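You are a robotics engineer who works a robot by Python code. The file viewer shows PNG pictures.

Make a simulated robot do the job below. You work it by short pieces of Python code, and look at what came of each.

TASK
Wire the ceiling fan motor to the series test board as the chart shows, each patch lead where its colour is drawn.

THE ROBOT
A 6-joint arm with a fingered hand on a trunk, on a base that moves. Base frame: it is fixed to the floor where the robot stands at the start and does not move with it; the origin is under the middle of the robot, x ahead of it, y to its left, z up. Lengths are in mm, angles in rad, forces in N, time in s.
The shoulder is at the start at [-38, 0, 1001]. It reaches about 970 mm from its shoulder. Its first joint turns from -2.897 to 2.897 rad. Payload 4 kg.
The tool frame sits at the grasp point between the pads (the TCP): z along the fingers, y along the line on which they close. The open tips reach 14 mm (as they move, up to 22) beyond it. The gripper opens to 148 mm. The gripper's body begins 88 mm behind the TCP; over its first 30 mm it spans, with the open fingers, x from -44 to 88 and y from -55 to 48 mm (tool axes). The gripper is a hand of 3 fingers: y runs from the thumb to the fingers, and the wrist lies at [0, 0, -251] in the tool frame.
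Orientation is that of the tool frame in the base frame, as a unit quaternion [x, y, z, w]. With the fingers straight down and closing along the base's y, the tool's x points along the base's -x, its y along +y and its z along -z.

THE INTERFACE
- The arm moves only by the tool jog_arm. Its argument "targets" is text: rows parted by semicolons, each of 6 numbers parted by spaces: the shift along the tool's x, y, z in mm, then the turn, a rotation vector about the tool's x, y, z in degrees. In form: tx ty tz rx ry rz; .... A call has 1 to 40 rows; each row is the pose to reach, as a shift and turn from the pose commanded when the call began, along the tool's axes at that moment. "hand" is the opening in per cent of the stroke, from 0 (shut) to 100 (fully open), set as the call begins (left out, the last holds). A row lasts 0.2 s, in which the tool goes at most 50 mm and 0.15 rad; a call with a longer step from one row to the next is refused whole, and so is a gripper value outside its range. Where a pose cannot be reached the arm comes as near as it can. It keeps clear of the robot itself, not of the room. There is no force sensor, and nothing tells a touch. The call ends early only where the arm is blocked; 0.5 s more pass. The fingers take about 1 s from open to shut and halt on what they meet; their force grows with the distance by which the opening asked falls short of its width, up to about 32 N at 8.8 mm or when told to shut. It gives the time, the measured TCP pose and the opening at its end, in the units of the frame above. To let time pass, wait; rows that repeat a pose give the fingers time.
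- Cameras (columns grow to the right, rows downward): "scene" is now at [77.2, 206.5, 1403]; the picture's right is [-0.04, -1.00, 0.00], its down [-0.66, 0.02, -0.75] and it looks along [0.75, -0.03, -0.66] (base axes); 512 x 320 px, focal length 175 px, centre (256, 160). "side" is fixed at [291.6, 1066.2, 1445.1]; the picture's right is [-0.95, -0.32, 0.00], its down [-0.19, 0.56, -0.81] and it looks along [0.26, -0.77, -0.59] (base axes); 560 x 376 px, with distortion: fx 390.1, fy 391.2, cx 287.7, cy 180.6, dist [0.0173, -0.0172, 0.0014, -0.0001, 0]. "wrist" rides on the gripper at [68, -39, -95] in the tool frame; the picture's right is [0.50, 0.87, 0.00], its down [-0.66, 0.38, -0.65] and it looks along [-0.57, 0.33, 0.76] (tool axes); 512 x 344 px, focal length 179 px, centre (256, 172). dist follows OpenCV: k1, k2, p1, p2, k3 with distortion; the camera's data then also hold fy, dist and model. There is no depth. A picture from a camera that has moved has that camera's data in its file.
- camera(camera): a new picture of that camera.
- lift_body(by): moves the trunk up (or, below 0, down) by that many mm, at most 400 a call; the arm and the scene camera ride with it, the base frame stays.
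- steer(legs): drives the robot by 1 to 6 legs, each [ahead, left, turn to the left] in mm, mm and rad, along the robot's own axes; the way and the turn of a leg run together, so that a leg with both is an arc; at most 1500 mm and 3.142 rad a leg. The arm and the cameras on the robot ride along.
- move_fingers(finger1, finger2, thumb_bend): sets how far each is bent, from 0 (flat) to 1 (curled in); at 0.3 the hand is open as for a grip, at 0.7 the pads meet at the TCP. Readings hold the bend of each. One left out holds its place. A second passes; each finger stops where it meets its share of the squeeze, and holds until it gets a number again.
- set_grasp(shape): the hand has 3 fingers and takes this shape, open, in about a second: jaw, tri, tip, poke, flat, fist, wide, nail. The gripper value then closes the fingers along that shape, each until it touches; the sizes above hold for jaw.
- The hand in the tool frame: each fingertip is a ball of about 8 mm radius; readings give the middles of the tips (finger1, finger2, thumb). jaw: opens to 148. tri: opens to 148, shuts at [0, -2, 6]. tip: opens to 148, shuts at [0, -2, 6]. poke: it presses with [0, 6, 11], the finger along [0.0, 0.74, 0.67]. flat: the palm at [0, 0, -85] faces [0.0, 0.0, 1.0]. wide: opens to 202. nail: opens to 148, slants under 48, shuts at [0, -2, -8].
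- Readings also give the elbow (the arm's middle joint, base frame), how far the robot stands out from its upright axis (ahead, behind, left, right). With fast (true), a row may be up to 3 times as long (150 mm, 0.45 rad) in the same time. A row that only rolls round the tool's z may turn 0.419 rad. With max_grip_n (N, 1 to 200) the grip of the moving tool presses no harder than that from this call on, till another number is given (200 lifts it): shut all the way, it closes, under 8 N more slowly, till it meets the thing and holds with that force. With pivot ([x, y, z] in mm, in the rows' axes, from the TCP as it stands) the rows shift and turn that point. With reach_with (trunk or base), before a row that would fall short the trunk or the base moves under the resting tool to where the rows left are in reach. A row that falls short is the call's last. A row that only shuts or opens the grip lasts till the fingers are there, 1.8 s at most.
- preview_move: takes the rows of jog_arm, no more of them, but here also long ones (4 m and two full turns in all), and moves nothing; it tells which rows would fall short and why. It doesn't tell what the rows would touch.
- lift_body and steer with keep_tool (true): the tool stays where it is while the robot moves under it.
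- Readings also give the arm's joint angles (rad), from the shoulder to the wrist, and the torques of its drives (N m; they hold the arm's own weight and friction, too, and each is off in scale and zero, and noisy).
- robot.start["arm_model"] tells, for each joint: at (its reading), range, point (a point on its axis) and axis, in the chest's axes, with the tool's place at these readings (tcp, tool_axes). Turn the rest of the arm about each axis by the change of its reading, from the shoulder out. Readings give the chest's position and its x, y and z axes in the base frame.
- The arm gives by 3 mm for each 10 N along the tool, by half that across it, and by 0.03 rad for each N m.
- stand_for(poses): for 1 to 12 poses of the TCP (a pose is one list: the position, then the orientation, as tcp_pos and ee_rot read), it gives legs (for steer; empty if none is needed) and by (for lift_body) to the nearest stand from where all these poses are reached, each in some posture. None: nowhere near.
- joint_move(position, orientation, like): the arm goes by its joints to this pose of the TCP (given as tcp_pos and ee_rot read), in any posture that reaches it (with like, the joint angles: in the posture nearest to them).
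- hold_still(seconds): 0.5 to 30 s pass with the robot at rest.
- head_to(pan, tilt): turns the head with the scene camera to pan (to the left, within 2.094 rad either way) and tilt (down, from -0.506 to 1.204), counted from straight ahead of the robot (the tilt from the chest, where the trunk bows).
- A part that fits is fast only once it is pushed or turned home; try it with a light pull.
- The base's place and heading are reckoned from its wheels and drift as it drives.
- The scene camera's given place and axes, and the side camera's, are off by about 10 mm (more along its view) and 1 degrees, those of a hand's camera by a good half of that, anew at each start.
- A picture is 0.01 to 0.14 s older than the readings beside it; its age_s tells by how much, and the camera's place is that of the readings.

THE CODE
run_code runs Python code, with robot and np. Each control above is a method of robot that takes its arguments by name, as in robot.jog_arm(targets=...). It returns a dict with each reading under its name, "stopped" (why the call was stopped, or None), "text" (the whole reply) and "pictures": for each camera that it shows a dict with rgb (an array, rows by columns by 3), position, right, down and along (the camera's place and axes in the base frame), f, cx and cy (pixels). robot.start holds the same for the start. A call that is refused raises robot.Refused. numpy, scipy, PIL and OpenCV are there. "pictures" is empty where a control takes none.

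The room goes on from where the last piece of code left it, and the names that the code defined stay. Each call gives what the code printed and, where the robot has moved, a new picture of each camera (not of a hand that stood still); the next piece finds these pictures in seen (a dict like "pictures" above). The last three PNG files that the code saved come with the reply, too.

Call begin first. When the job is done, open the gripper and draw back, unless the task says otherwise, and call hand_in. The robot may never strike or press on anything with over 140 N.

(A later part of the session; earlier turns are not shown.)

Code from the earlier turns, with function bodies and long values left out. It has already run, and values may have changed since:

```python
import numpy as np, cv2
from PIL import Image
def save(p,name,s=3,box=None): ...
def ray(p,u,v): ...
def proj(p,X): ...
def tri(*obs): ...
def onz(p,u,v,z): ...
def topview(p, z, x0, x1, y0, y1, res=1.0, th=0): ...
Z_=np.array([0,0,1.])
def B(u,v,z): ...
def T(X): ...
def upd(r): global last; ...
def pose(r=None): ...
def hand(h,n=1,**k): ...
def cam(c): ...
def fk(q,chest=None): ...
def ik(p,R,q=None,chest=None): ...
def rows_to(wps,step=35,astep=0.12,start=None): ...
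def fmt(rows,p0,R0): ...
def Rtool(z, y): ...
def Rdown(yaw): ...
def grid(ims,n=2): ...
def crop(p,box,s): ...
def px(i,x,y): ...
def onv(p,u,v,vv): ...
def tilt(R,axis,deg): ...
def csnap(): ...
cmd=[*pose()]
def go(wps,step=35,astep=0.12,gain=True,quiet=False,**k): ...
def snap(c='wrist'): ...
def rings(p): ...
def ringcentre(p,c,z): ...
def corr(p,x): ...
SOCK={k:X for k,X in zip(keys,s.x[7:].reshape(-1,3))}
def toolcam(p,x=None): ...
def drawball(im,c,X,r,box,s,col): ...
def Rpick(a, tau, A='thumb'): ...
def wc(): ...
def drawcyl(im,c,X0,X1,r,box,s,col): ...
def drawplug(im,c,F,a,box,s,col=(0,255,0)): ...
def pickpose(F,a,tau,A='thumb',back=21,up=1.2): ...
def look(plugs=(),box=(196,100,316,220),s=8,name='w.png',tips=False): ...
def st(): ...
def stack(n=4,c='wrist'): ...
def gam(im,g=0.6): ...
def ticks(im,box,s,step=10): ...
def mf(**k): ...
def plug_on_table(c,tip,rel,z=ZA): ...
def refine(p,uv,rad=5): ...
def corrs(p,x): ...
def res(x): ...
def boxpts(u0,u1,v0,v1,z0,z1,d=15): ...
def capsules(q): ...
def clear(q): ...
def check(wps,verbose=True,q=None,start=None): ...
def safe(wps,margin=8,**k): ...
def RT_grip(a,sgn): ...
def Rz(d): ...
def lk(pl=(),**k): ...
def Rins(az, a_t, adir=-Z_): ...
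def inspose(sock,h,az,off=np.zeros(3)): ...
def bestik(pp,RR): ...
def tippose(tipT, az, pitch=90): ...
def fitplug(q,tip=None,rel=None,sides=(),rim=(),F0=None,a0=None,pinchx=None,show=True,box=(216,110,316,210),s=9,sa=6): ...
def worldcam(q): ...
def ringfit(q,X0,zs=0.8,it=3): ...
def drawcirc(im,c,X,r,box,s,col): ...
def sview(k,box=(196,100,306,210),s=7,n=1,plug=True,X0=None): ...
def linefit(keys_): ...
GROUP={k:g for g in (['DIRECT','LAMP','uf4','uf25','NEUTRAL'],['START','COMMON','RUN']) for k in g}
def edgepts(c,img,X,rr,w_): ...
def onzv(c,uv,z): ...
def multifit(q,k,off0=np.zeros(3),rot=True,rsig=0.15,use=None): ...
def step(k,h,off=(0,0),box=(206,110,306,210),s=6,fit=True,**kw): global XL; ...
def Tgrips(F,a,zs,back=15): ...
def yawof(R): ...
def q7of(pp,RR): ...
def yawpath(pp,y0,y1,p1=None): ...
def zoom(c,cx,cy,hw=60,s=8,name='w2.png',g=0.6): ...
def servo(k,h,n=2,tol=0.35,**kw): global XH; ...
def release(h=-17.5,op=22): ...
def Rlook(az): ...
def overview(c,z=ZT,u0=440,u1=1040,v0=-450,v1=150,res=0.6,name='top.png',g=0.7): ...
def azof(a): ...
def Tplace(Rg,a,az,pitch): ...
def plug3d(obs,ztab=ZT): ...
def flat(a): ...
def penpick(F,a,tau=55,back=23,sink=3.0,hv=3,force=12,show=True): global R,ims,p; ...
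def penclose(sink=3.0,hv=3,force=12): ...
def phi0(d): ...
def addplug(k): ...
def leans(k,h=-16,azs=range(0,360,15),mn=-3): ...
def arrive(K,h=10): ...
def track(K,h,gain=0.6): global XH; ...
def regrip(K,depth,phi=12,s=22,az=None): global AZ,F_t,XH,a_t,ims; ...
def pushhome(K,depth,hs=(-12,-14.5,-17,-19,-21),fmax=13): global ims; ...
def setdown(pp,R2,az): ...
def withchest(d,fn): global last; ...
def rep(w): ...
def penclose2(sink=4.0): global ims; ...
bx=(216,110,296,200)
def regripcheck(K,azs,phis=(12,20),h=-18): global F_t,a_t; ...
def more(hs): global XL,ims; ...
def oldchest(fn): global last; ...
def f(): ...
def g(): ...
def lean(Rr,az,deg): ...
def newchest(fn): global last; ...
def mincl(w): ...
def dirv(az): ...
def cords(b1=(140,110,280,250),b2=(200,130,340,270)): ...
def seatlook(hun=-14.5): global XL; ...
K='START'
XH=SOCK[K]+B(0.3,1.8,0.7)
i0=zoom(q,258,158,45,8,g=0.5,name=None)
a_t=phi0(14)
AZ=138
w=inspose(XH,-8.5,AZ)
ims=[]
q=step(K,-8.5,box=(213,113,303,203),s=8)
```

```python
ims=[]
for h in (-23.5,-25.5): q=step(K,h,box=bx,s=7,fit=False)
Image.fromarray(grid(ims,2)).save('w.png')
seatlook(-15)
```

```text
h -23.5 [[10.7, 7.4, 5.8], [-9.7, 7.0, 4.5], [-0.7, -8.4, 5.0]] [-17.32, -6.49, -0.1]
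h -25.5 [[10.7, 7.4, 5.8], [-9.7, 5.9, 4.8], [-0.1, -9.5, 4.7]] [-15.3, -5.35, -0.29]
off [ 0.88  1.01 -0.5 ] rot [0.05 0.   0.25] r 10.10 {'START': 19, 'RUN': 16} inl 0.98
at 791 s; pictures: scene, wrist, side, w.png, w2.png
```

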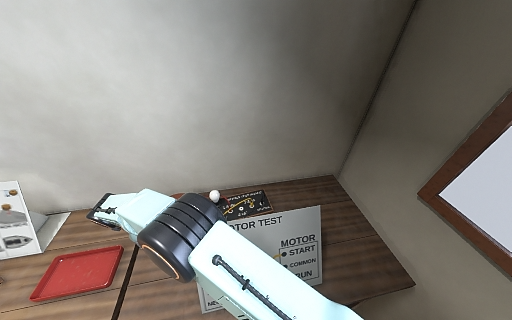

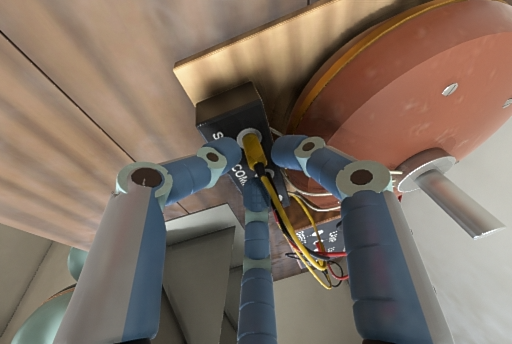

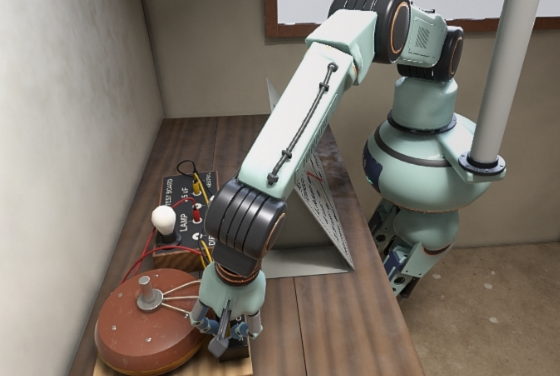

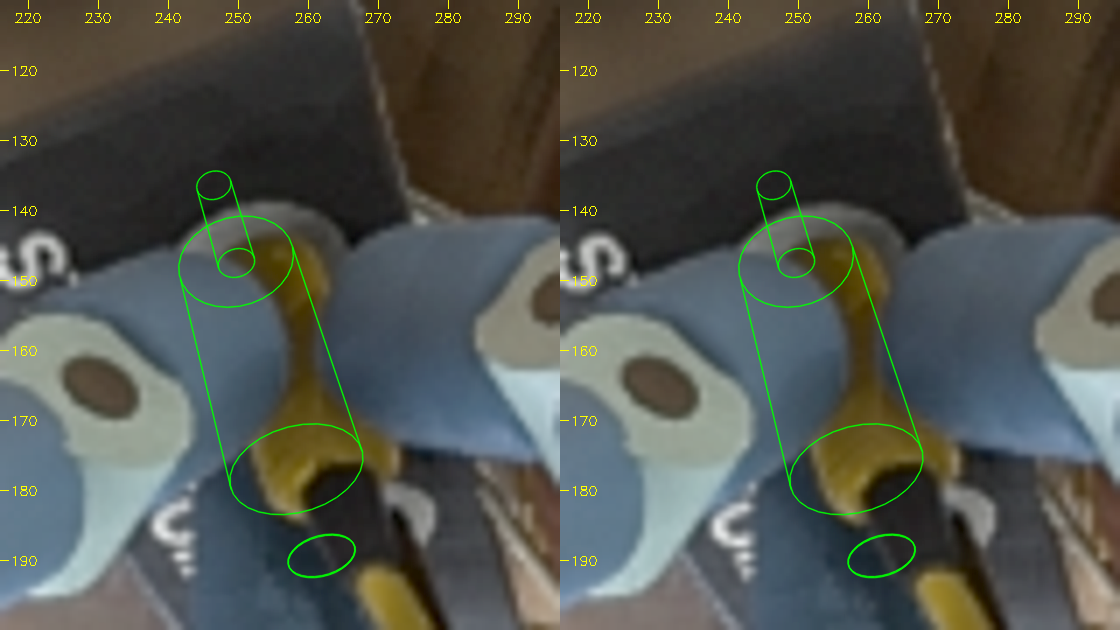

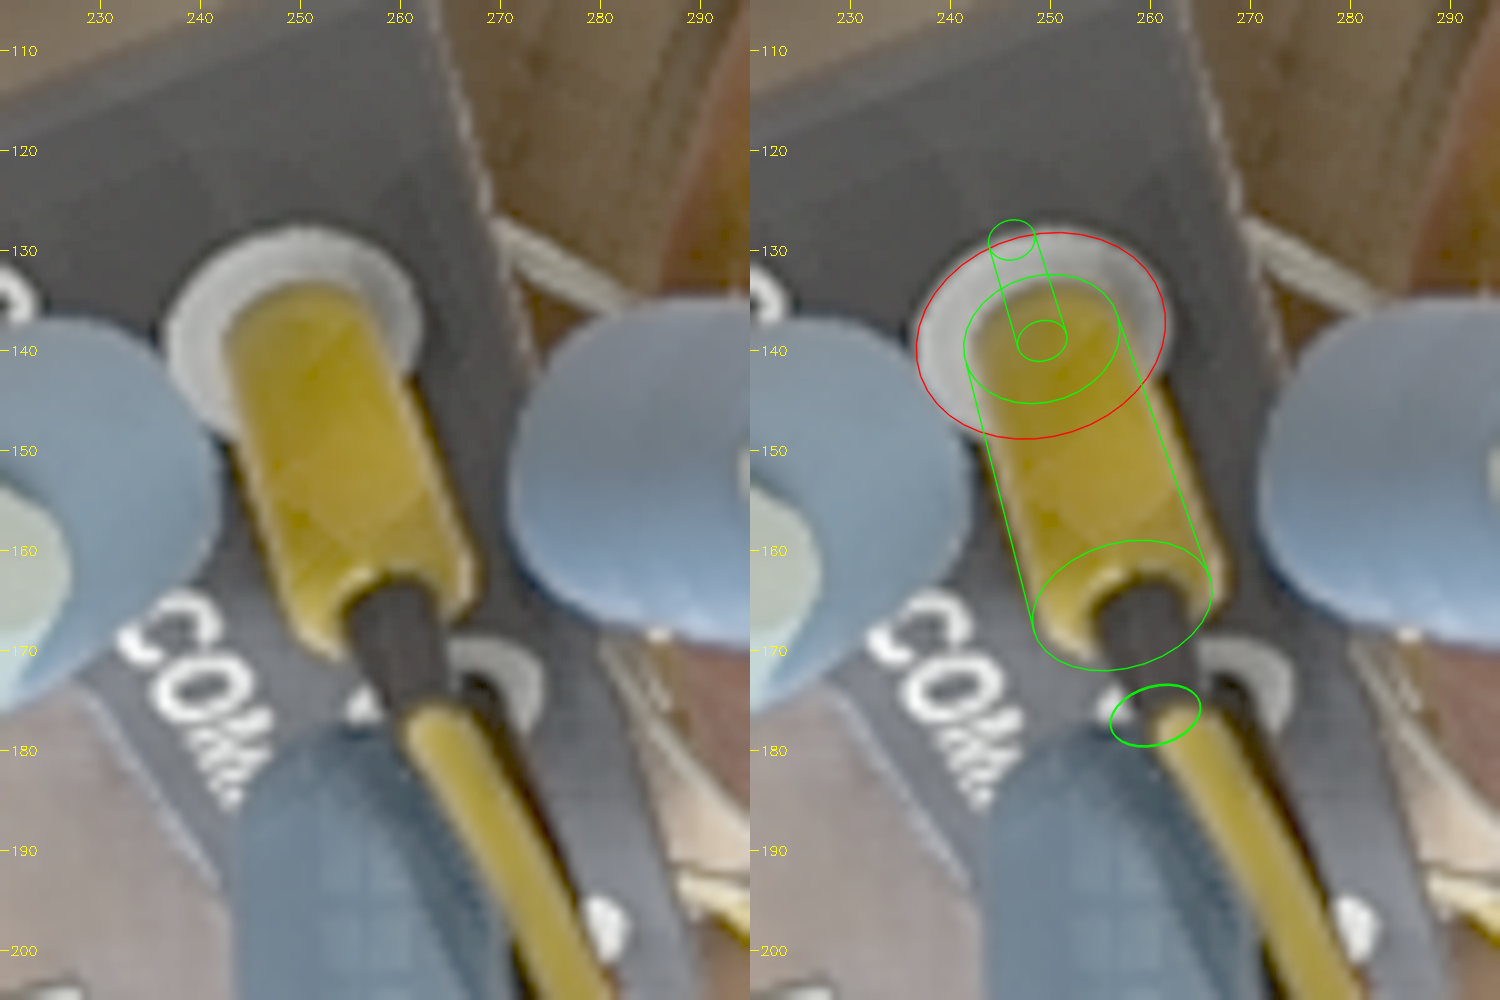

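```python
p0,R0=cmd[0].copy(),cmd[1].copy();d=dirv(AZ)
safe([(p0+Z_*10+d*2,R0),(p0+Z_*35+d*12,R0),(p0+Z_*75+d*22,R0),(p0+Z_*110+d*25,R0)],step=8,margin=0,hand=24)
addplug('START')
# a view from the front-left, camera low and looking at the block
def campose(target,az,el,dist,yimg=0):
    # put the wrist camera at dist from target, seen from azimuth az / elevation el; target appears above the fingers
    tc=toolcam(snap());dirc=-(dirv(az)*np.cos(np.radians(el))+Z_*np.sin(np.radians(el)))
    o,dt=ray(tc,256,yimg);rt=np.array(tc['right']);rt=rt-dt*(rt@dt);rt/=np.linalg.norm(rt)
    rw=np.cross(Z_,dirc);rw/=np.linalg.norm(rw)
    Rr=np.stack([dirc,rw,np.cross(dirc,rw)],1)@np.stack([dt,rt,np.cross(dt,rt)],1).T
    return target-dirc*dist-Rr@o,Rr
for az,el,dist in ((150,50,190),(140,45,190),(160,50,200),(130,50,190)):
    w=campose(SOCK['COMMON'],az,el,dist,80);print(az,el,T(w[0]),T(w[1][:,2]),end=' ');check(w)
```

```text
cmd [ 759.81  487.41 1017.21] read-cmd [-0.13 -1.42 -1.01] [-0.05 -0.13  0.18] q [-0.93, 0.93, 0.0, 0.94, -0.33, 1.26, 1.76] w 33.6
150 50 [771.97 425.2  971.46] [ 0.38 -0.22 -0.9 ] ik err 0.0 lim 0.75 [-0.93, 0.82, 0.0, 1.35, -0.64, 0.96, 0.77] {'plug_COMMON': (44, 'f270'), 'plug_START': (41, 'f30')}
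140 45 [766.59 432.94 969.83] [ 0.4  -0.33 -0.86] ik err 0.0 lim 0.73 [-0.97, 0.9, 0.0, 1.23, -0.68, 1.13, 0.96] {'plug_COMMON': (45, 'f30'), 'plug_START': (37, 'f30')}
160 50 [764.94 425.12 979.12] [ 0.41 -0.15 -0.9 ] ik err 0.0 lim 0.76 [-0.93, 0.75, 0.0, 1.46, -0.68, 0.85, 0.66] {'plug_COMMON': (53, 'f270'), 'plug_START': (50, 'f30')}
130 50 [775.05 429.08 971.46] [ 0.28 -0.33 -0.9 ] ik err 0.0 lim 0.73 [-0.93, 0.94, 0.0, 1.1, -0.55, 1.21, 0.97] {'plug_COMMON': (44, 'f270'), 'plug_START': (40, 'f30')}
at 795 s; pictures: scene, wrist, side
```

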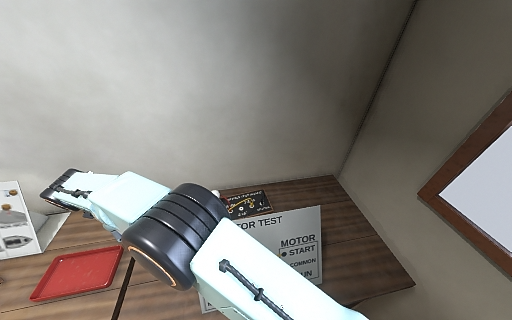

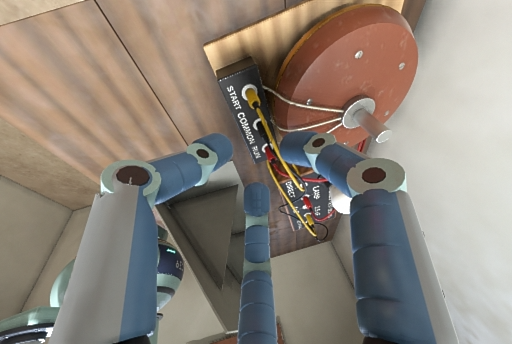

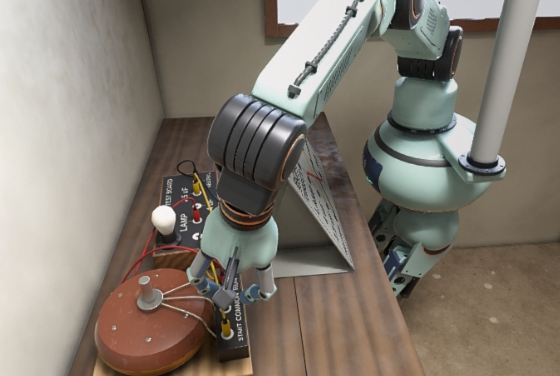

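```python
w=campose(SOCK['COMMON'],155,45,215,80);print(T(w[0]));check(w);safe(w,step=15,astep=0.08)
q=stack(5);X,c,x=multifit(q,'COMMON',rsig=0.06)
box=(196,45,316,145);s=9;im=ticks(gam(crop(q,box,s),0.55),box,s);Image.fromarray(im).save('w.png');im2=im.copy()
for k in GROUP['COMMON']: drawcirc(im2,c,SOCK[k]+x[:3],10.05,box,s,(255,0,0));drawplug(im2,c,SOCK[k]+x[:3],-Z_,box,s)
Image.fromarray(im2).save('w2.png')
```

```text
[747.42 435.28 987.51]
ik err 0.0 lim 0.75 [-1.0, 0.77, 0.0, 1.44, -0.77, 0.95, 0.84] {'plug_START': (59, 'f30')}
cmd [747.42 435.28 987.51] read-cmd [-0.76  0.77 -0.71] [-0.1   0.03 -0.09] q [-1.0, 0.78, 0.0, 1.44, -0.76, 0.96, 0.84] w 33.6
off [ 0.5   0.69 -0.54] rot [-0.04  0.09 -0.12] r 10.20 {'START': 44, 'COMMON': 45, 'RUN': 46} inl 0.98
at 799 s; pictures: scene, wrist, side, w.png, w2.png
```

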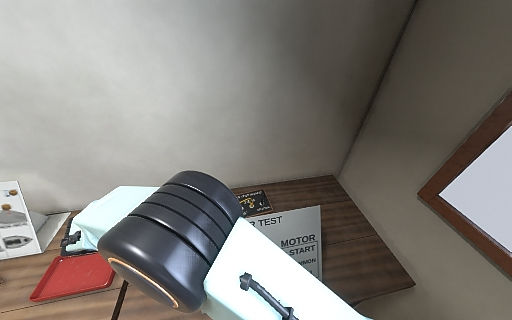

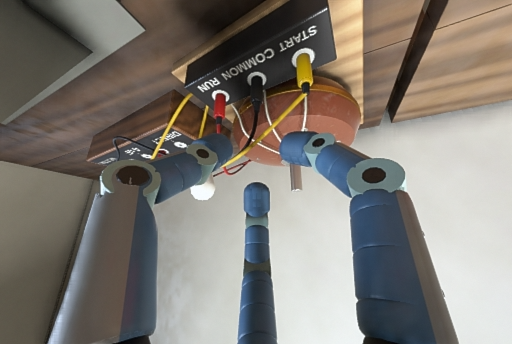

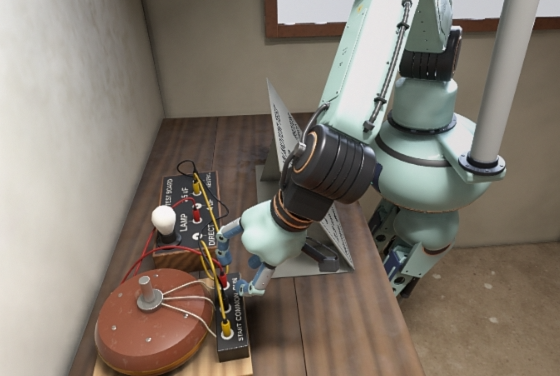

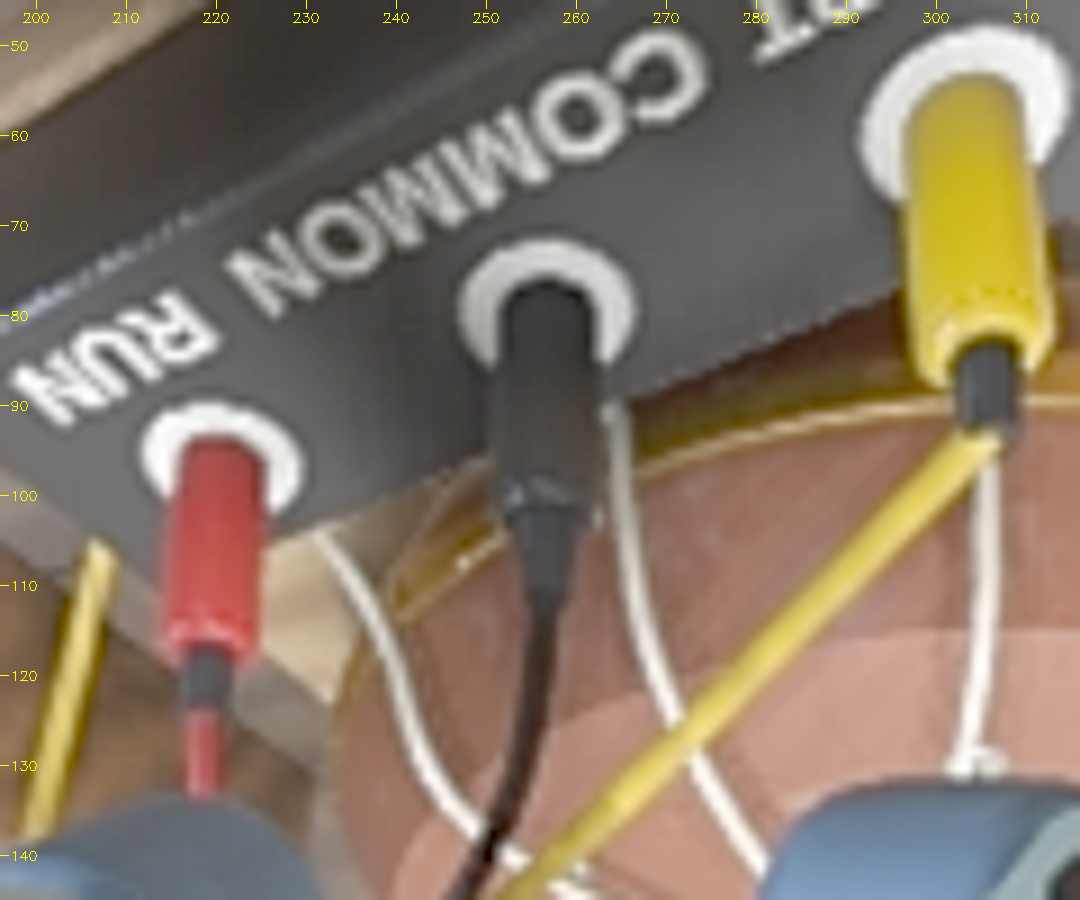

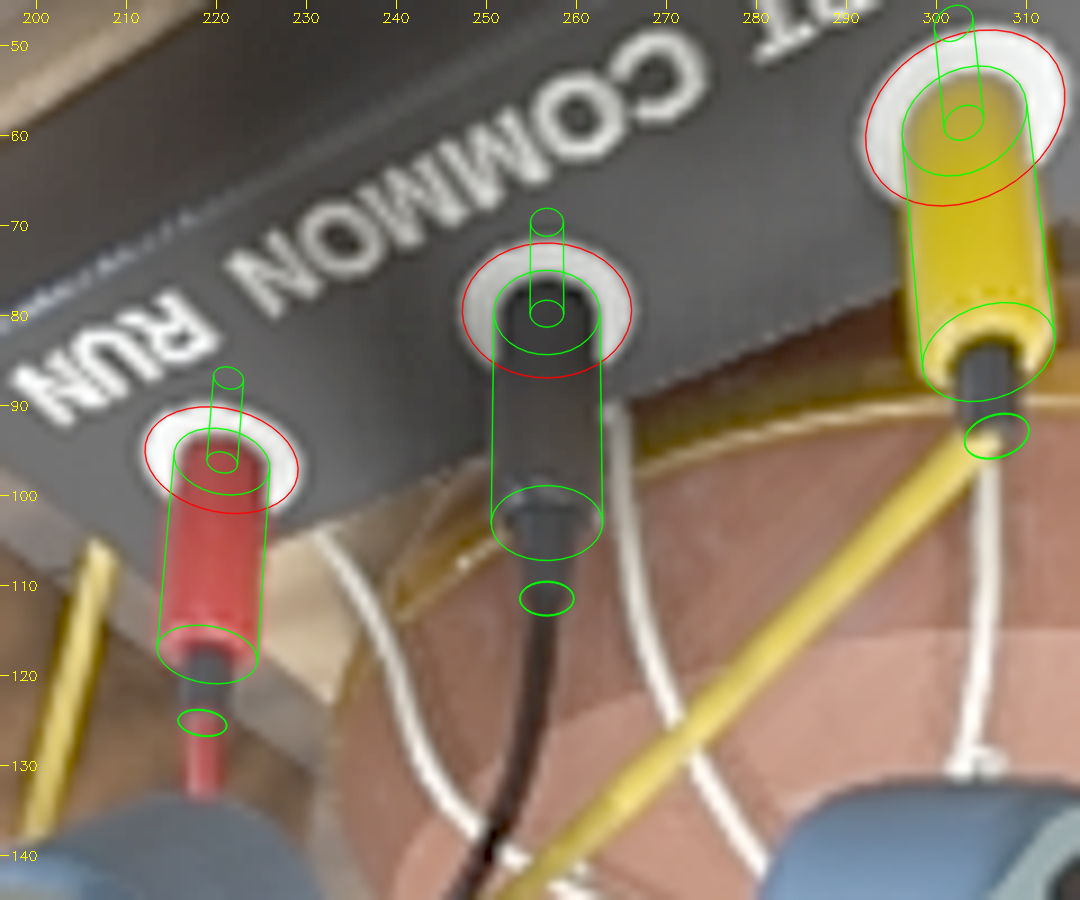

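```python
p0,R0=cmd[0].copy(),cmd[1].copy()
tgt=(SOCK['uf25']+SOCK['uf4'])/2
W0=[(p0+Z_*70+B(20,0,0),R0),(B(835,330,1090),Rdown(-60)),(B(850,150,1080),Rdown(-40))]
check(W0);safe(W0,step=25)
for az,el,dist in ((180,62,235),(195,60,235),(180,58,240)):
    w=campose(tgt,az,el,dist,85);print(az,el,T(w[0]),T(w[1][:,2]),end=' ');check(w)
w=campose(tgt,180,62,235,85);safe(w,step=15,astep=0.08)
q=stack(5);X,c,x=multifit(q,'uf25',rsig=0.06)
box=(176,45,336,145);s=9;im=ticks(gam(crop(q,box,s),0.55),box,s);Image.fromarray(im).save('w.png');im2=im.copy()
for k in ('LAMP','uf25','NEUTRAL'): drawcirc(im2,c,SOCK[k]+x[:3],10.05,box,s,(255,0,0));drawplug(im2,c,SOCK[k]+x[:3],-Z_,box,s)
Image.fromarray(im2).save('w2.png')
```

```text
ik err 0.0 lim 0.74 [-0.29, 0.52, 0.0, 1.44, -0.03, 1.11, -0.58] {'chart': (59, 'f270')}
cmd [ 850.  150. 1080.] read-cmd [-1.69  0.92 -1.4 ] [ 0.38  0.17 -0.18] q [-0.29, 0.52, 0.0, 1.45, -0.02, 1.1, -0.58] w 33.6
180 62 [ 841.49  120.53 1020.92] [ 0.22  0.   -0.98] ik err 0.0 lim 0.77 [-0.26, 0.43, 0.0, 1.8, -0.13, 0.62, -0.71] {'chart': (29, 'cam')}
195 60 [ 837.41  115.29 1020.29] [ 0.24  0.07 -0.97] ik err 0.0 lim 0.71 [-0.23, 0.41, 0.0, 1.86, -0.01, 0.54, -1.1] {'chart': (25, 'cam')}
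180 58 [ 829.11  120.53 1023.74] [ 0.29  0.   -0.96] ik err 0.0 lim 0.66 [-0.28, 0.38, 0.0, 1.91, -0.2, 0.51, -0.63] {'chart': (11, 'cam')}
cmd [ 841.49  120.53 1020.92] read-cmd [ 1.69 -0.31  0.18] [0.01 0.04 0.09] q [-0.26, 0.44, 0.0, 1.79, -0.13, 0.62, -0.71] w 33.6
off [-0.67  0.13  0.17] rot [0.01 0.14 0.14] r 10.17 {'DIRECT': 55, 'LAMP': 43, 'uf4': 60, 'uf25': 41, 'NEUTRAL': 27} inl 0.99
at 805 s; pictures: scene, wrist, side, w.png, w2.png
```

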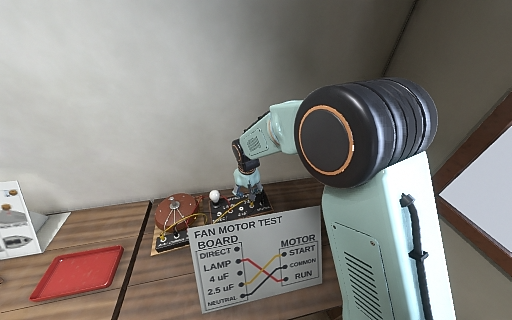

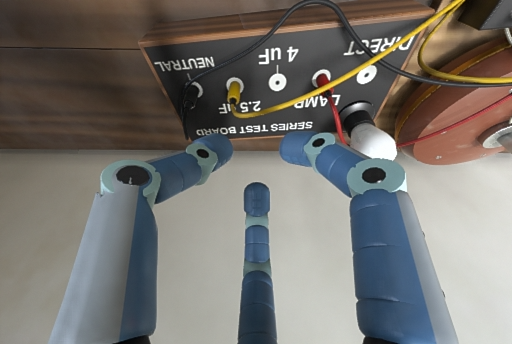

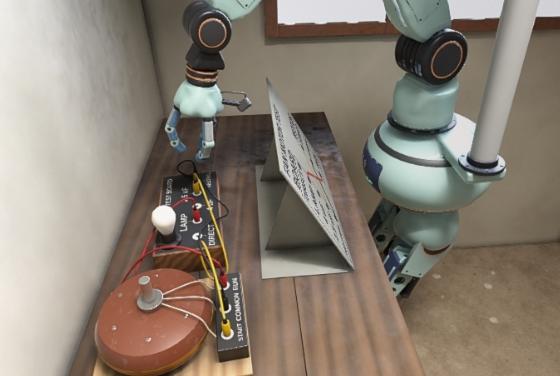

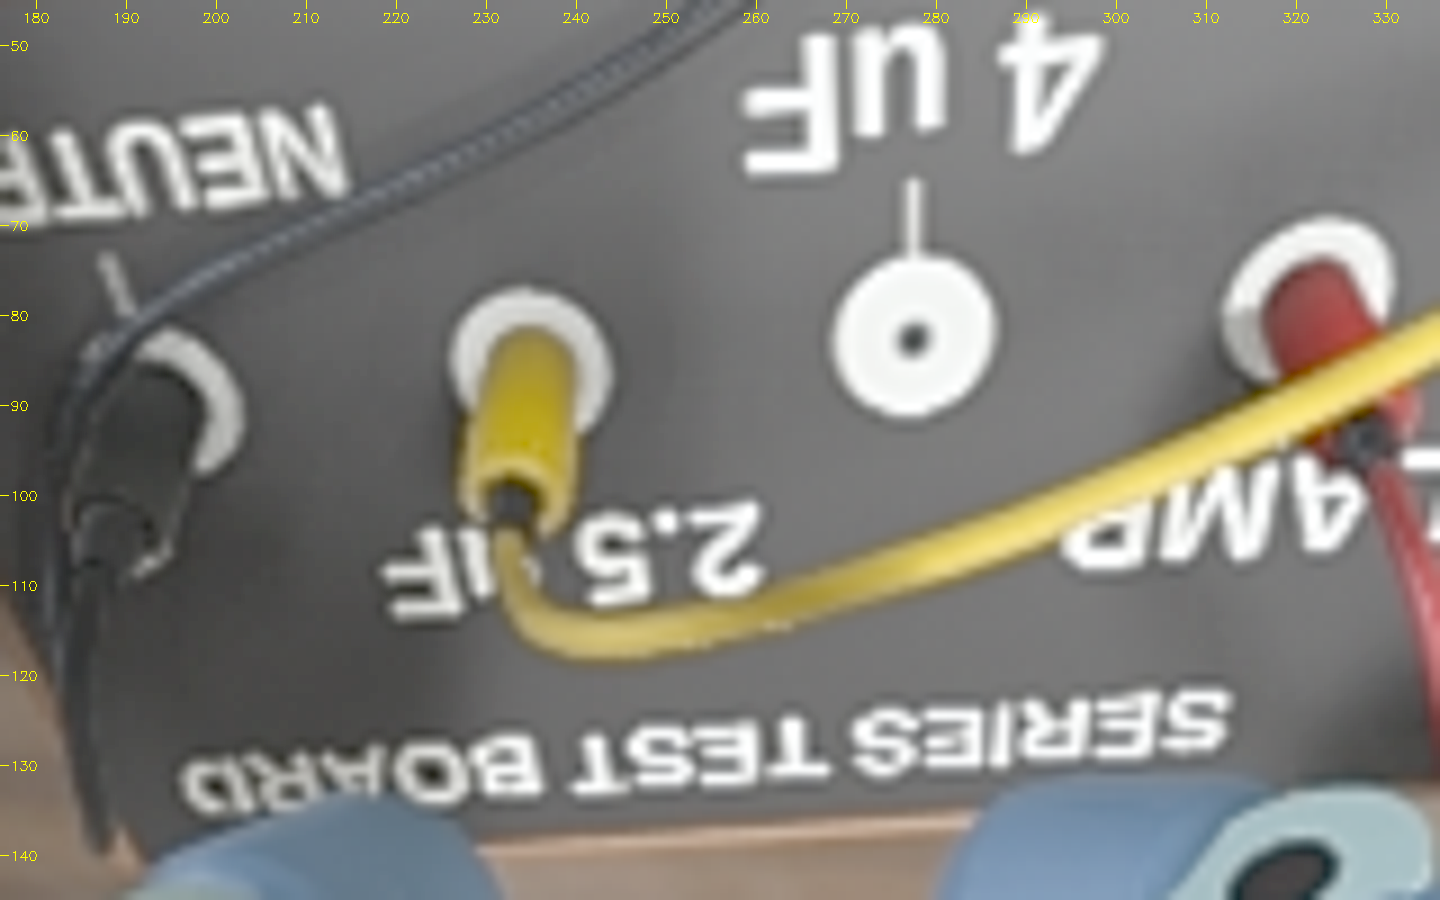

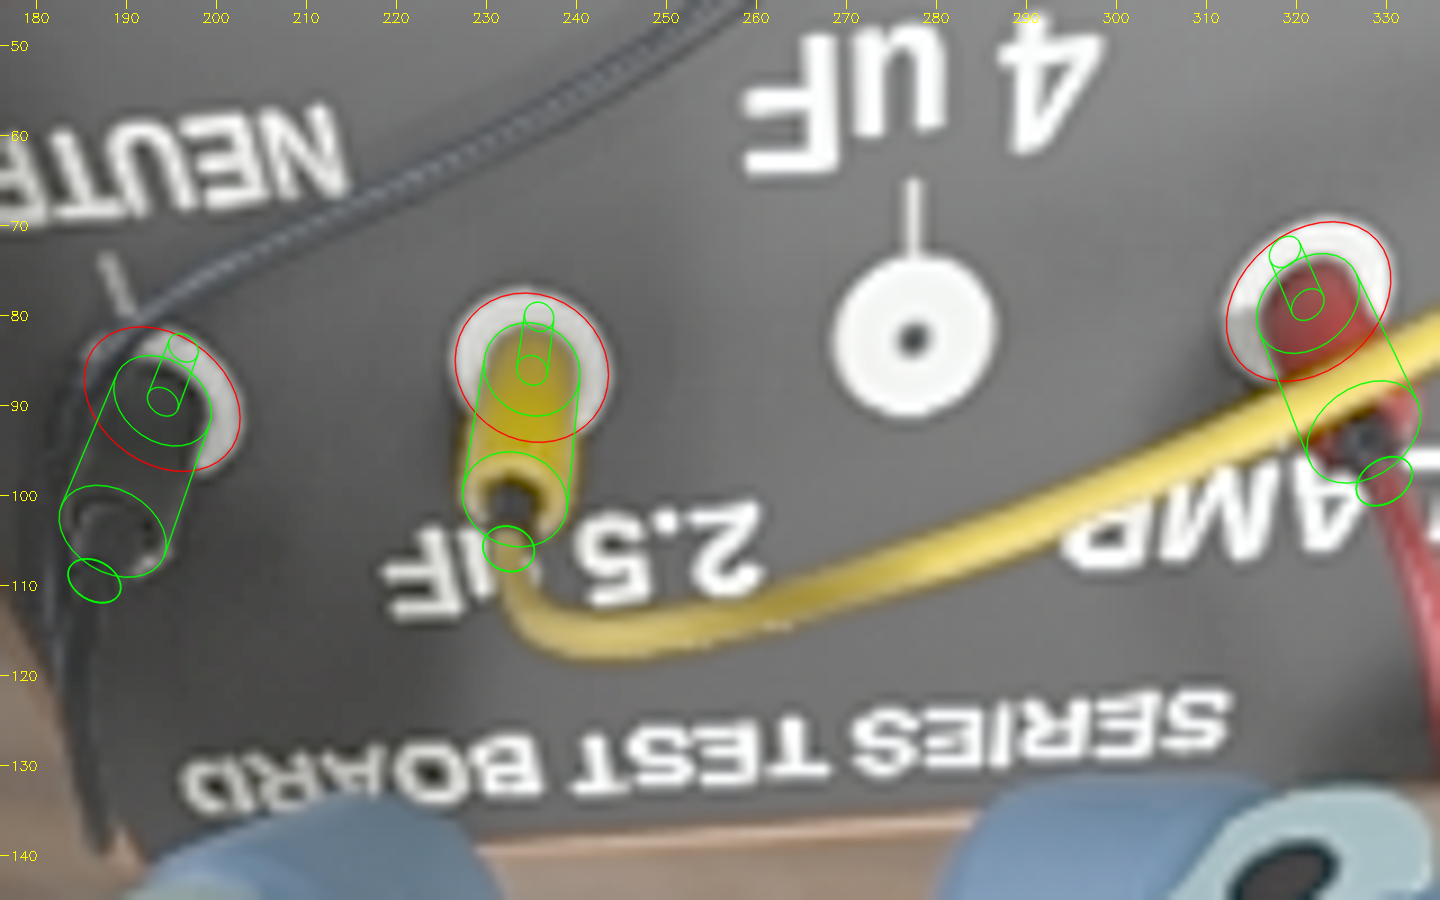

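```python
p0,R0=cmd[0].copy(),cmd[1].copy()
W=[(p0+Z_*110+B(15,0,0),R0),(B(830,-80,1200),Rdown(-50)),(B(690,-240,1230),Rdown(-50))]
check(W);safe(W,step=25);hand(100,5);upd(robot.hold_still(seconds=3))
s1=stack(3,'side');sc1=stack(3,'scene');s0=robot.start['pictures']['side']
b=(80,60,400,376)
Image.fromarray(np.hstack([gam(crop(s0,b,3),0.8),gam(crop(s1,b,3),0.8)])).save('w.png')
Image.fromarray(gam(crop(sc1,(140,170,340,320),6),0.8)).save('w2.png');st()
```

```text
ik err 0.0 lim 0.66 [0.57, 0.12, 0.0, 1.61, 0.04, 1.34, -1.29] {'chart': (47, 'cam')}
cmd [ 690. -240. 1230.] read-cmd [-0.86  1.11  0.9 ] [-0.05 -0.25  0.26] q [0.57, 0.12, 0.0, 1.62, 0.04, 1.34, -1.3] w 33.6
147.4 [0.3, 0.3, 0.3] [[70.7, 41.3, 5.5], [-71.5, 41.3, 5.7], [-0.8, -82.7, 6.3]] [1.61, -12.04, 0.37, -10.45, -0.05, 0.12, 0.06]
at 815 s; pictures: scene, wrist, side, w.png, w2.png
```

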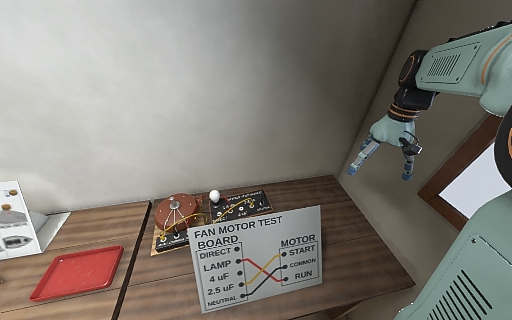

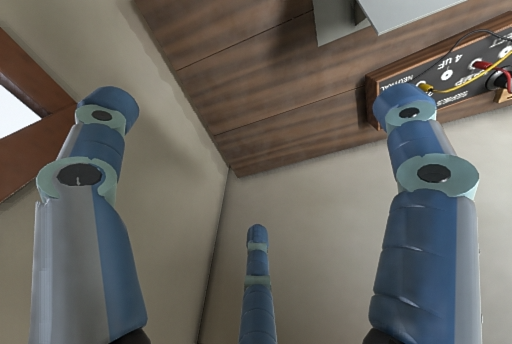

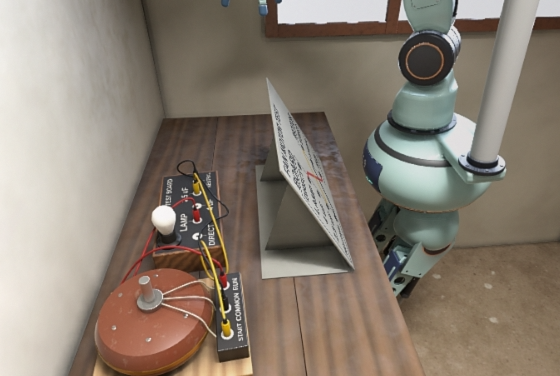

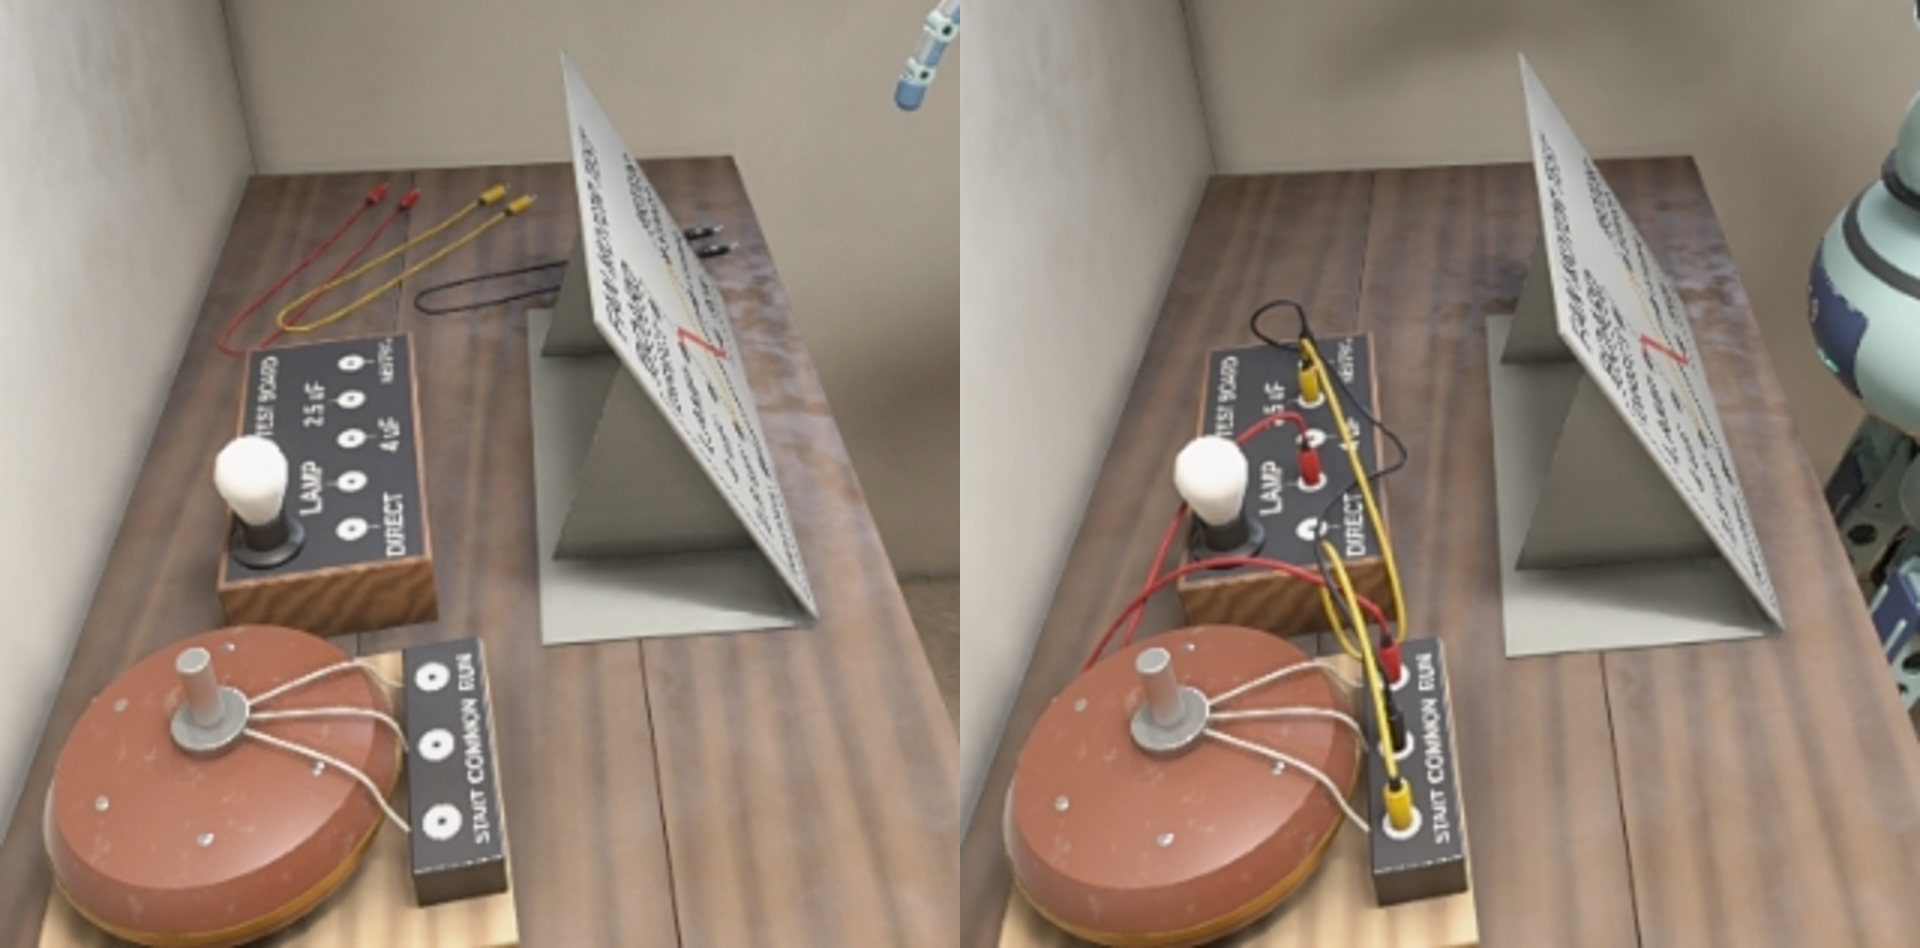

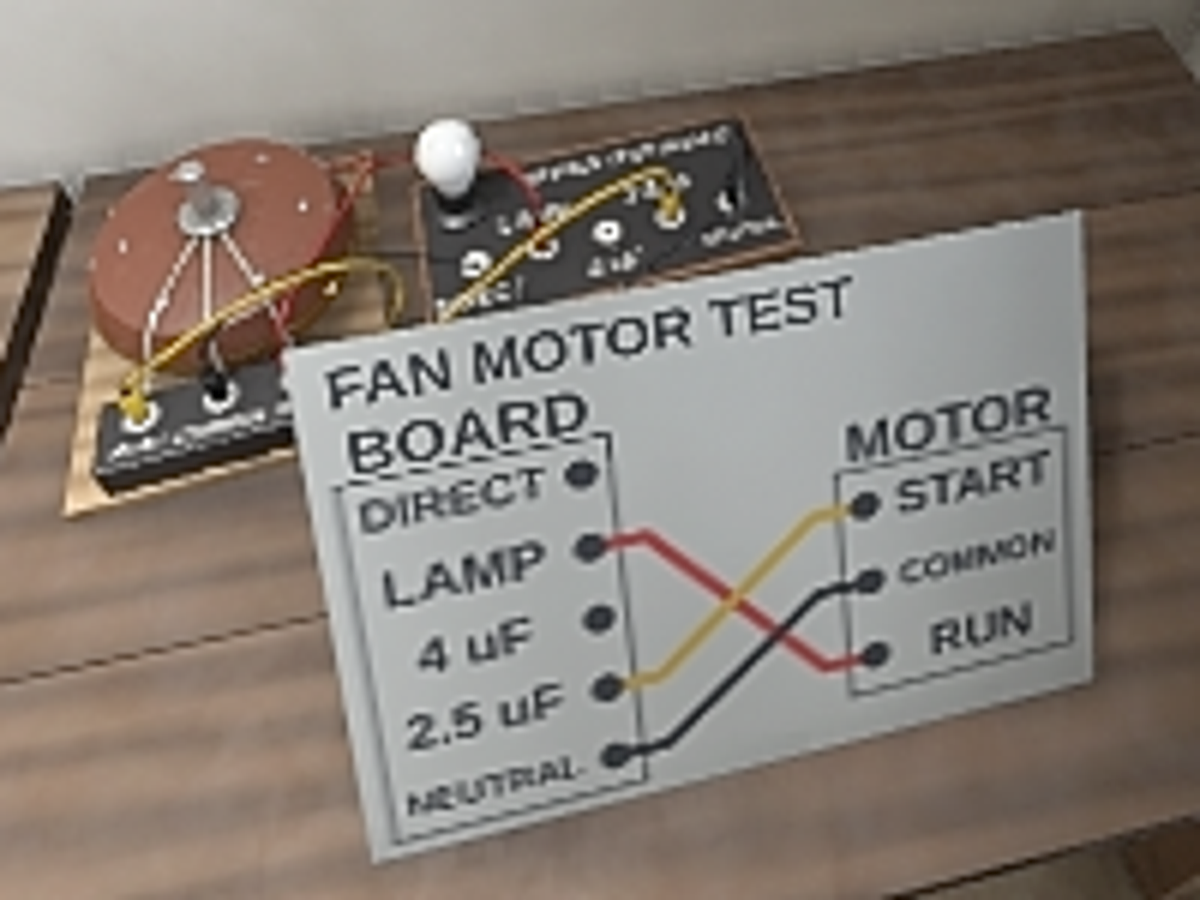

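Request:
hand_in()

```text
Handed in.
```

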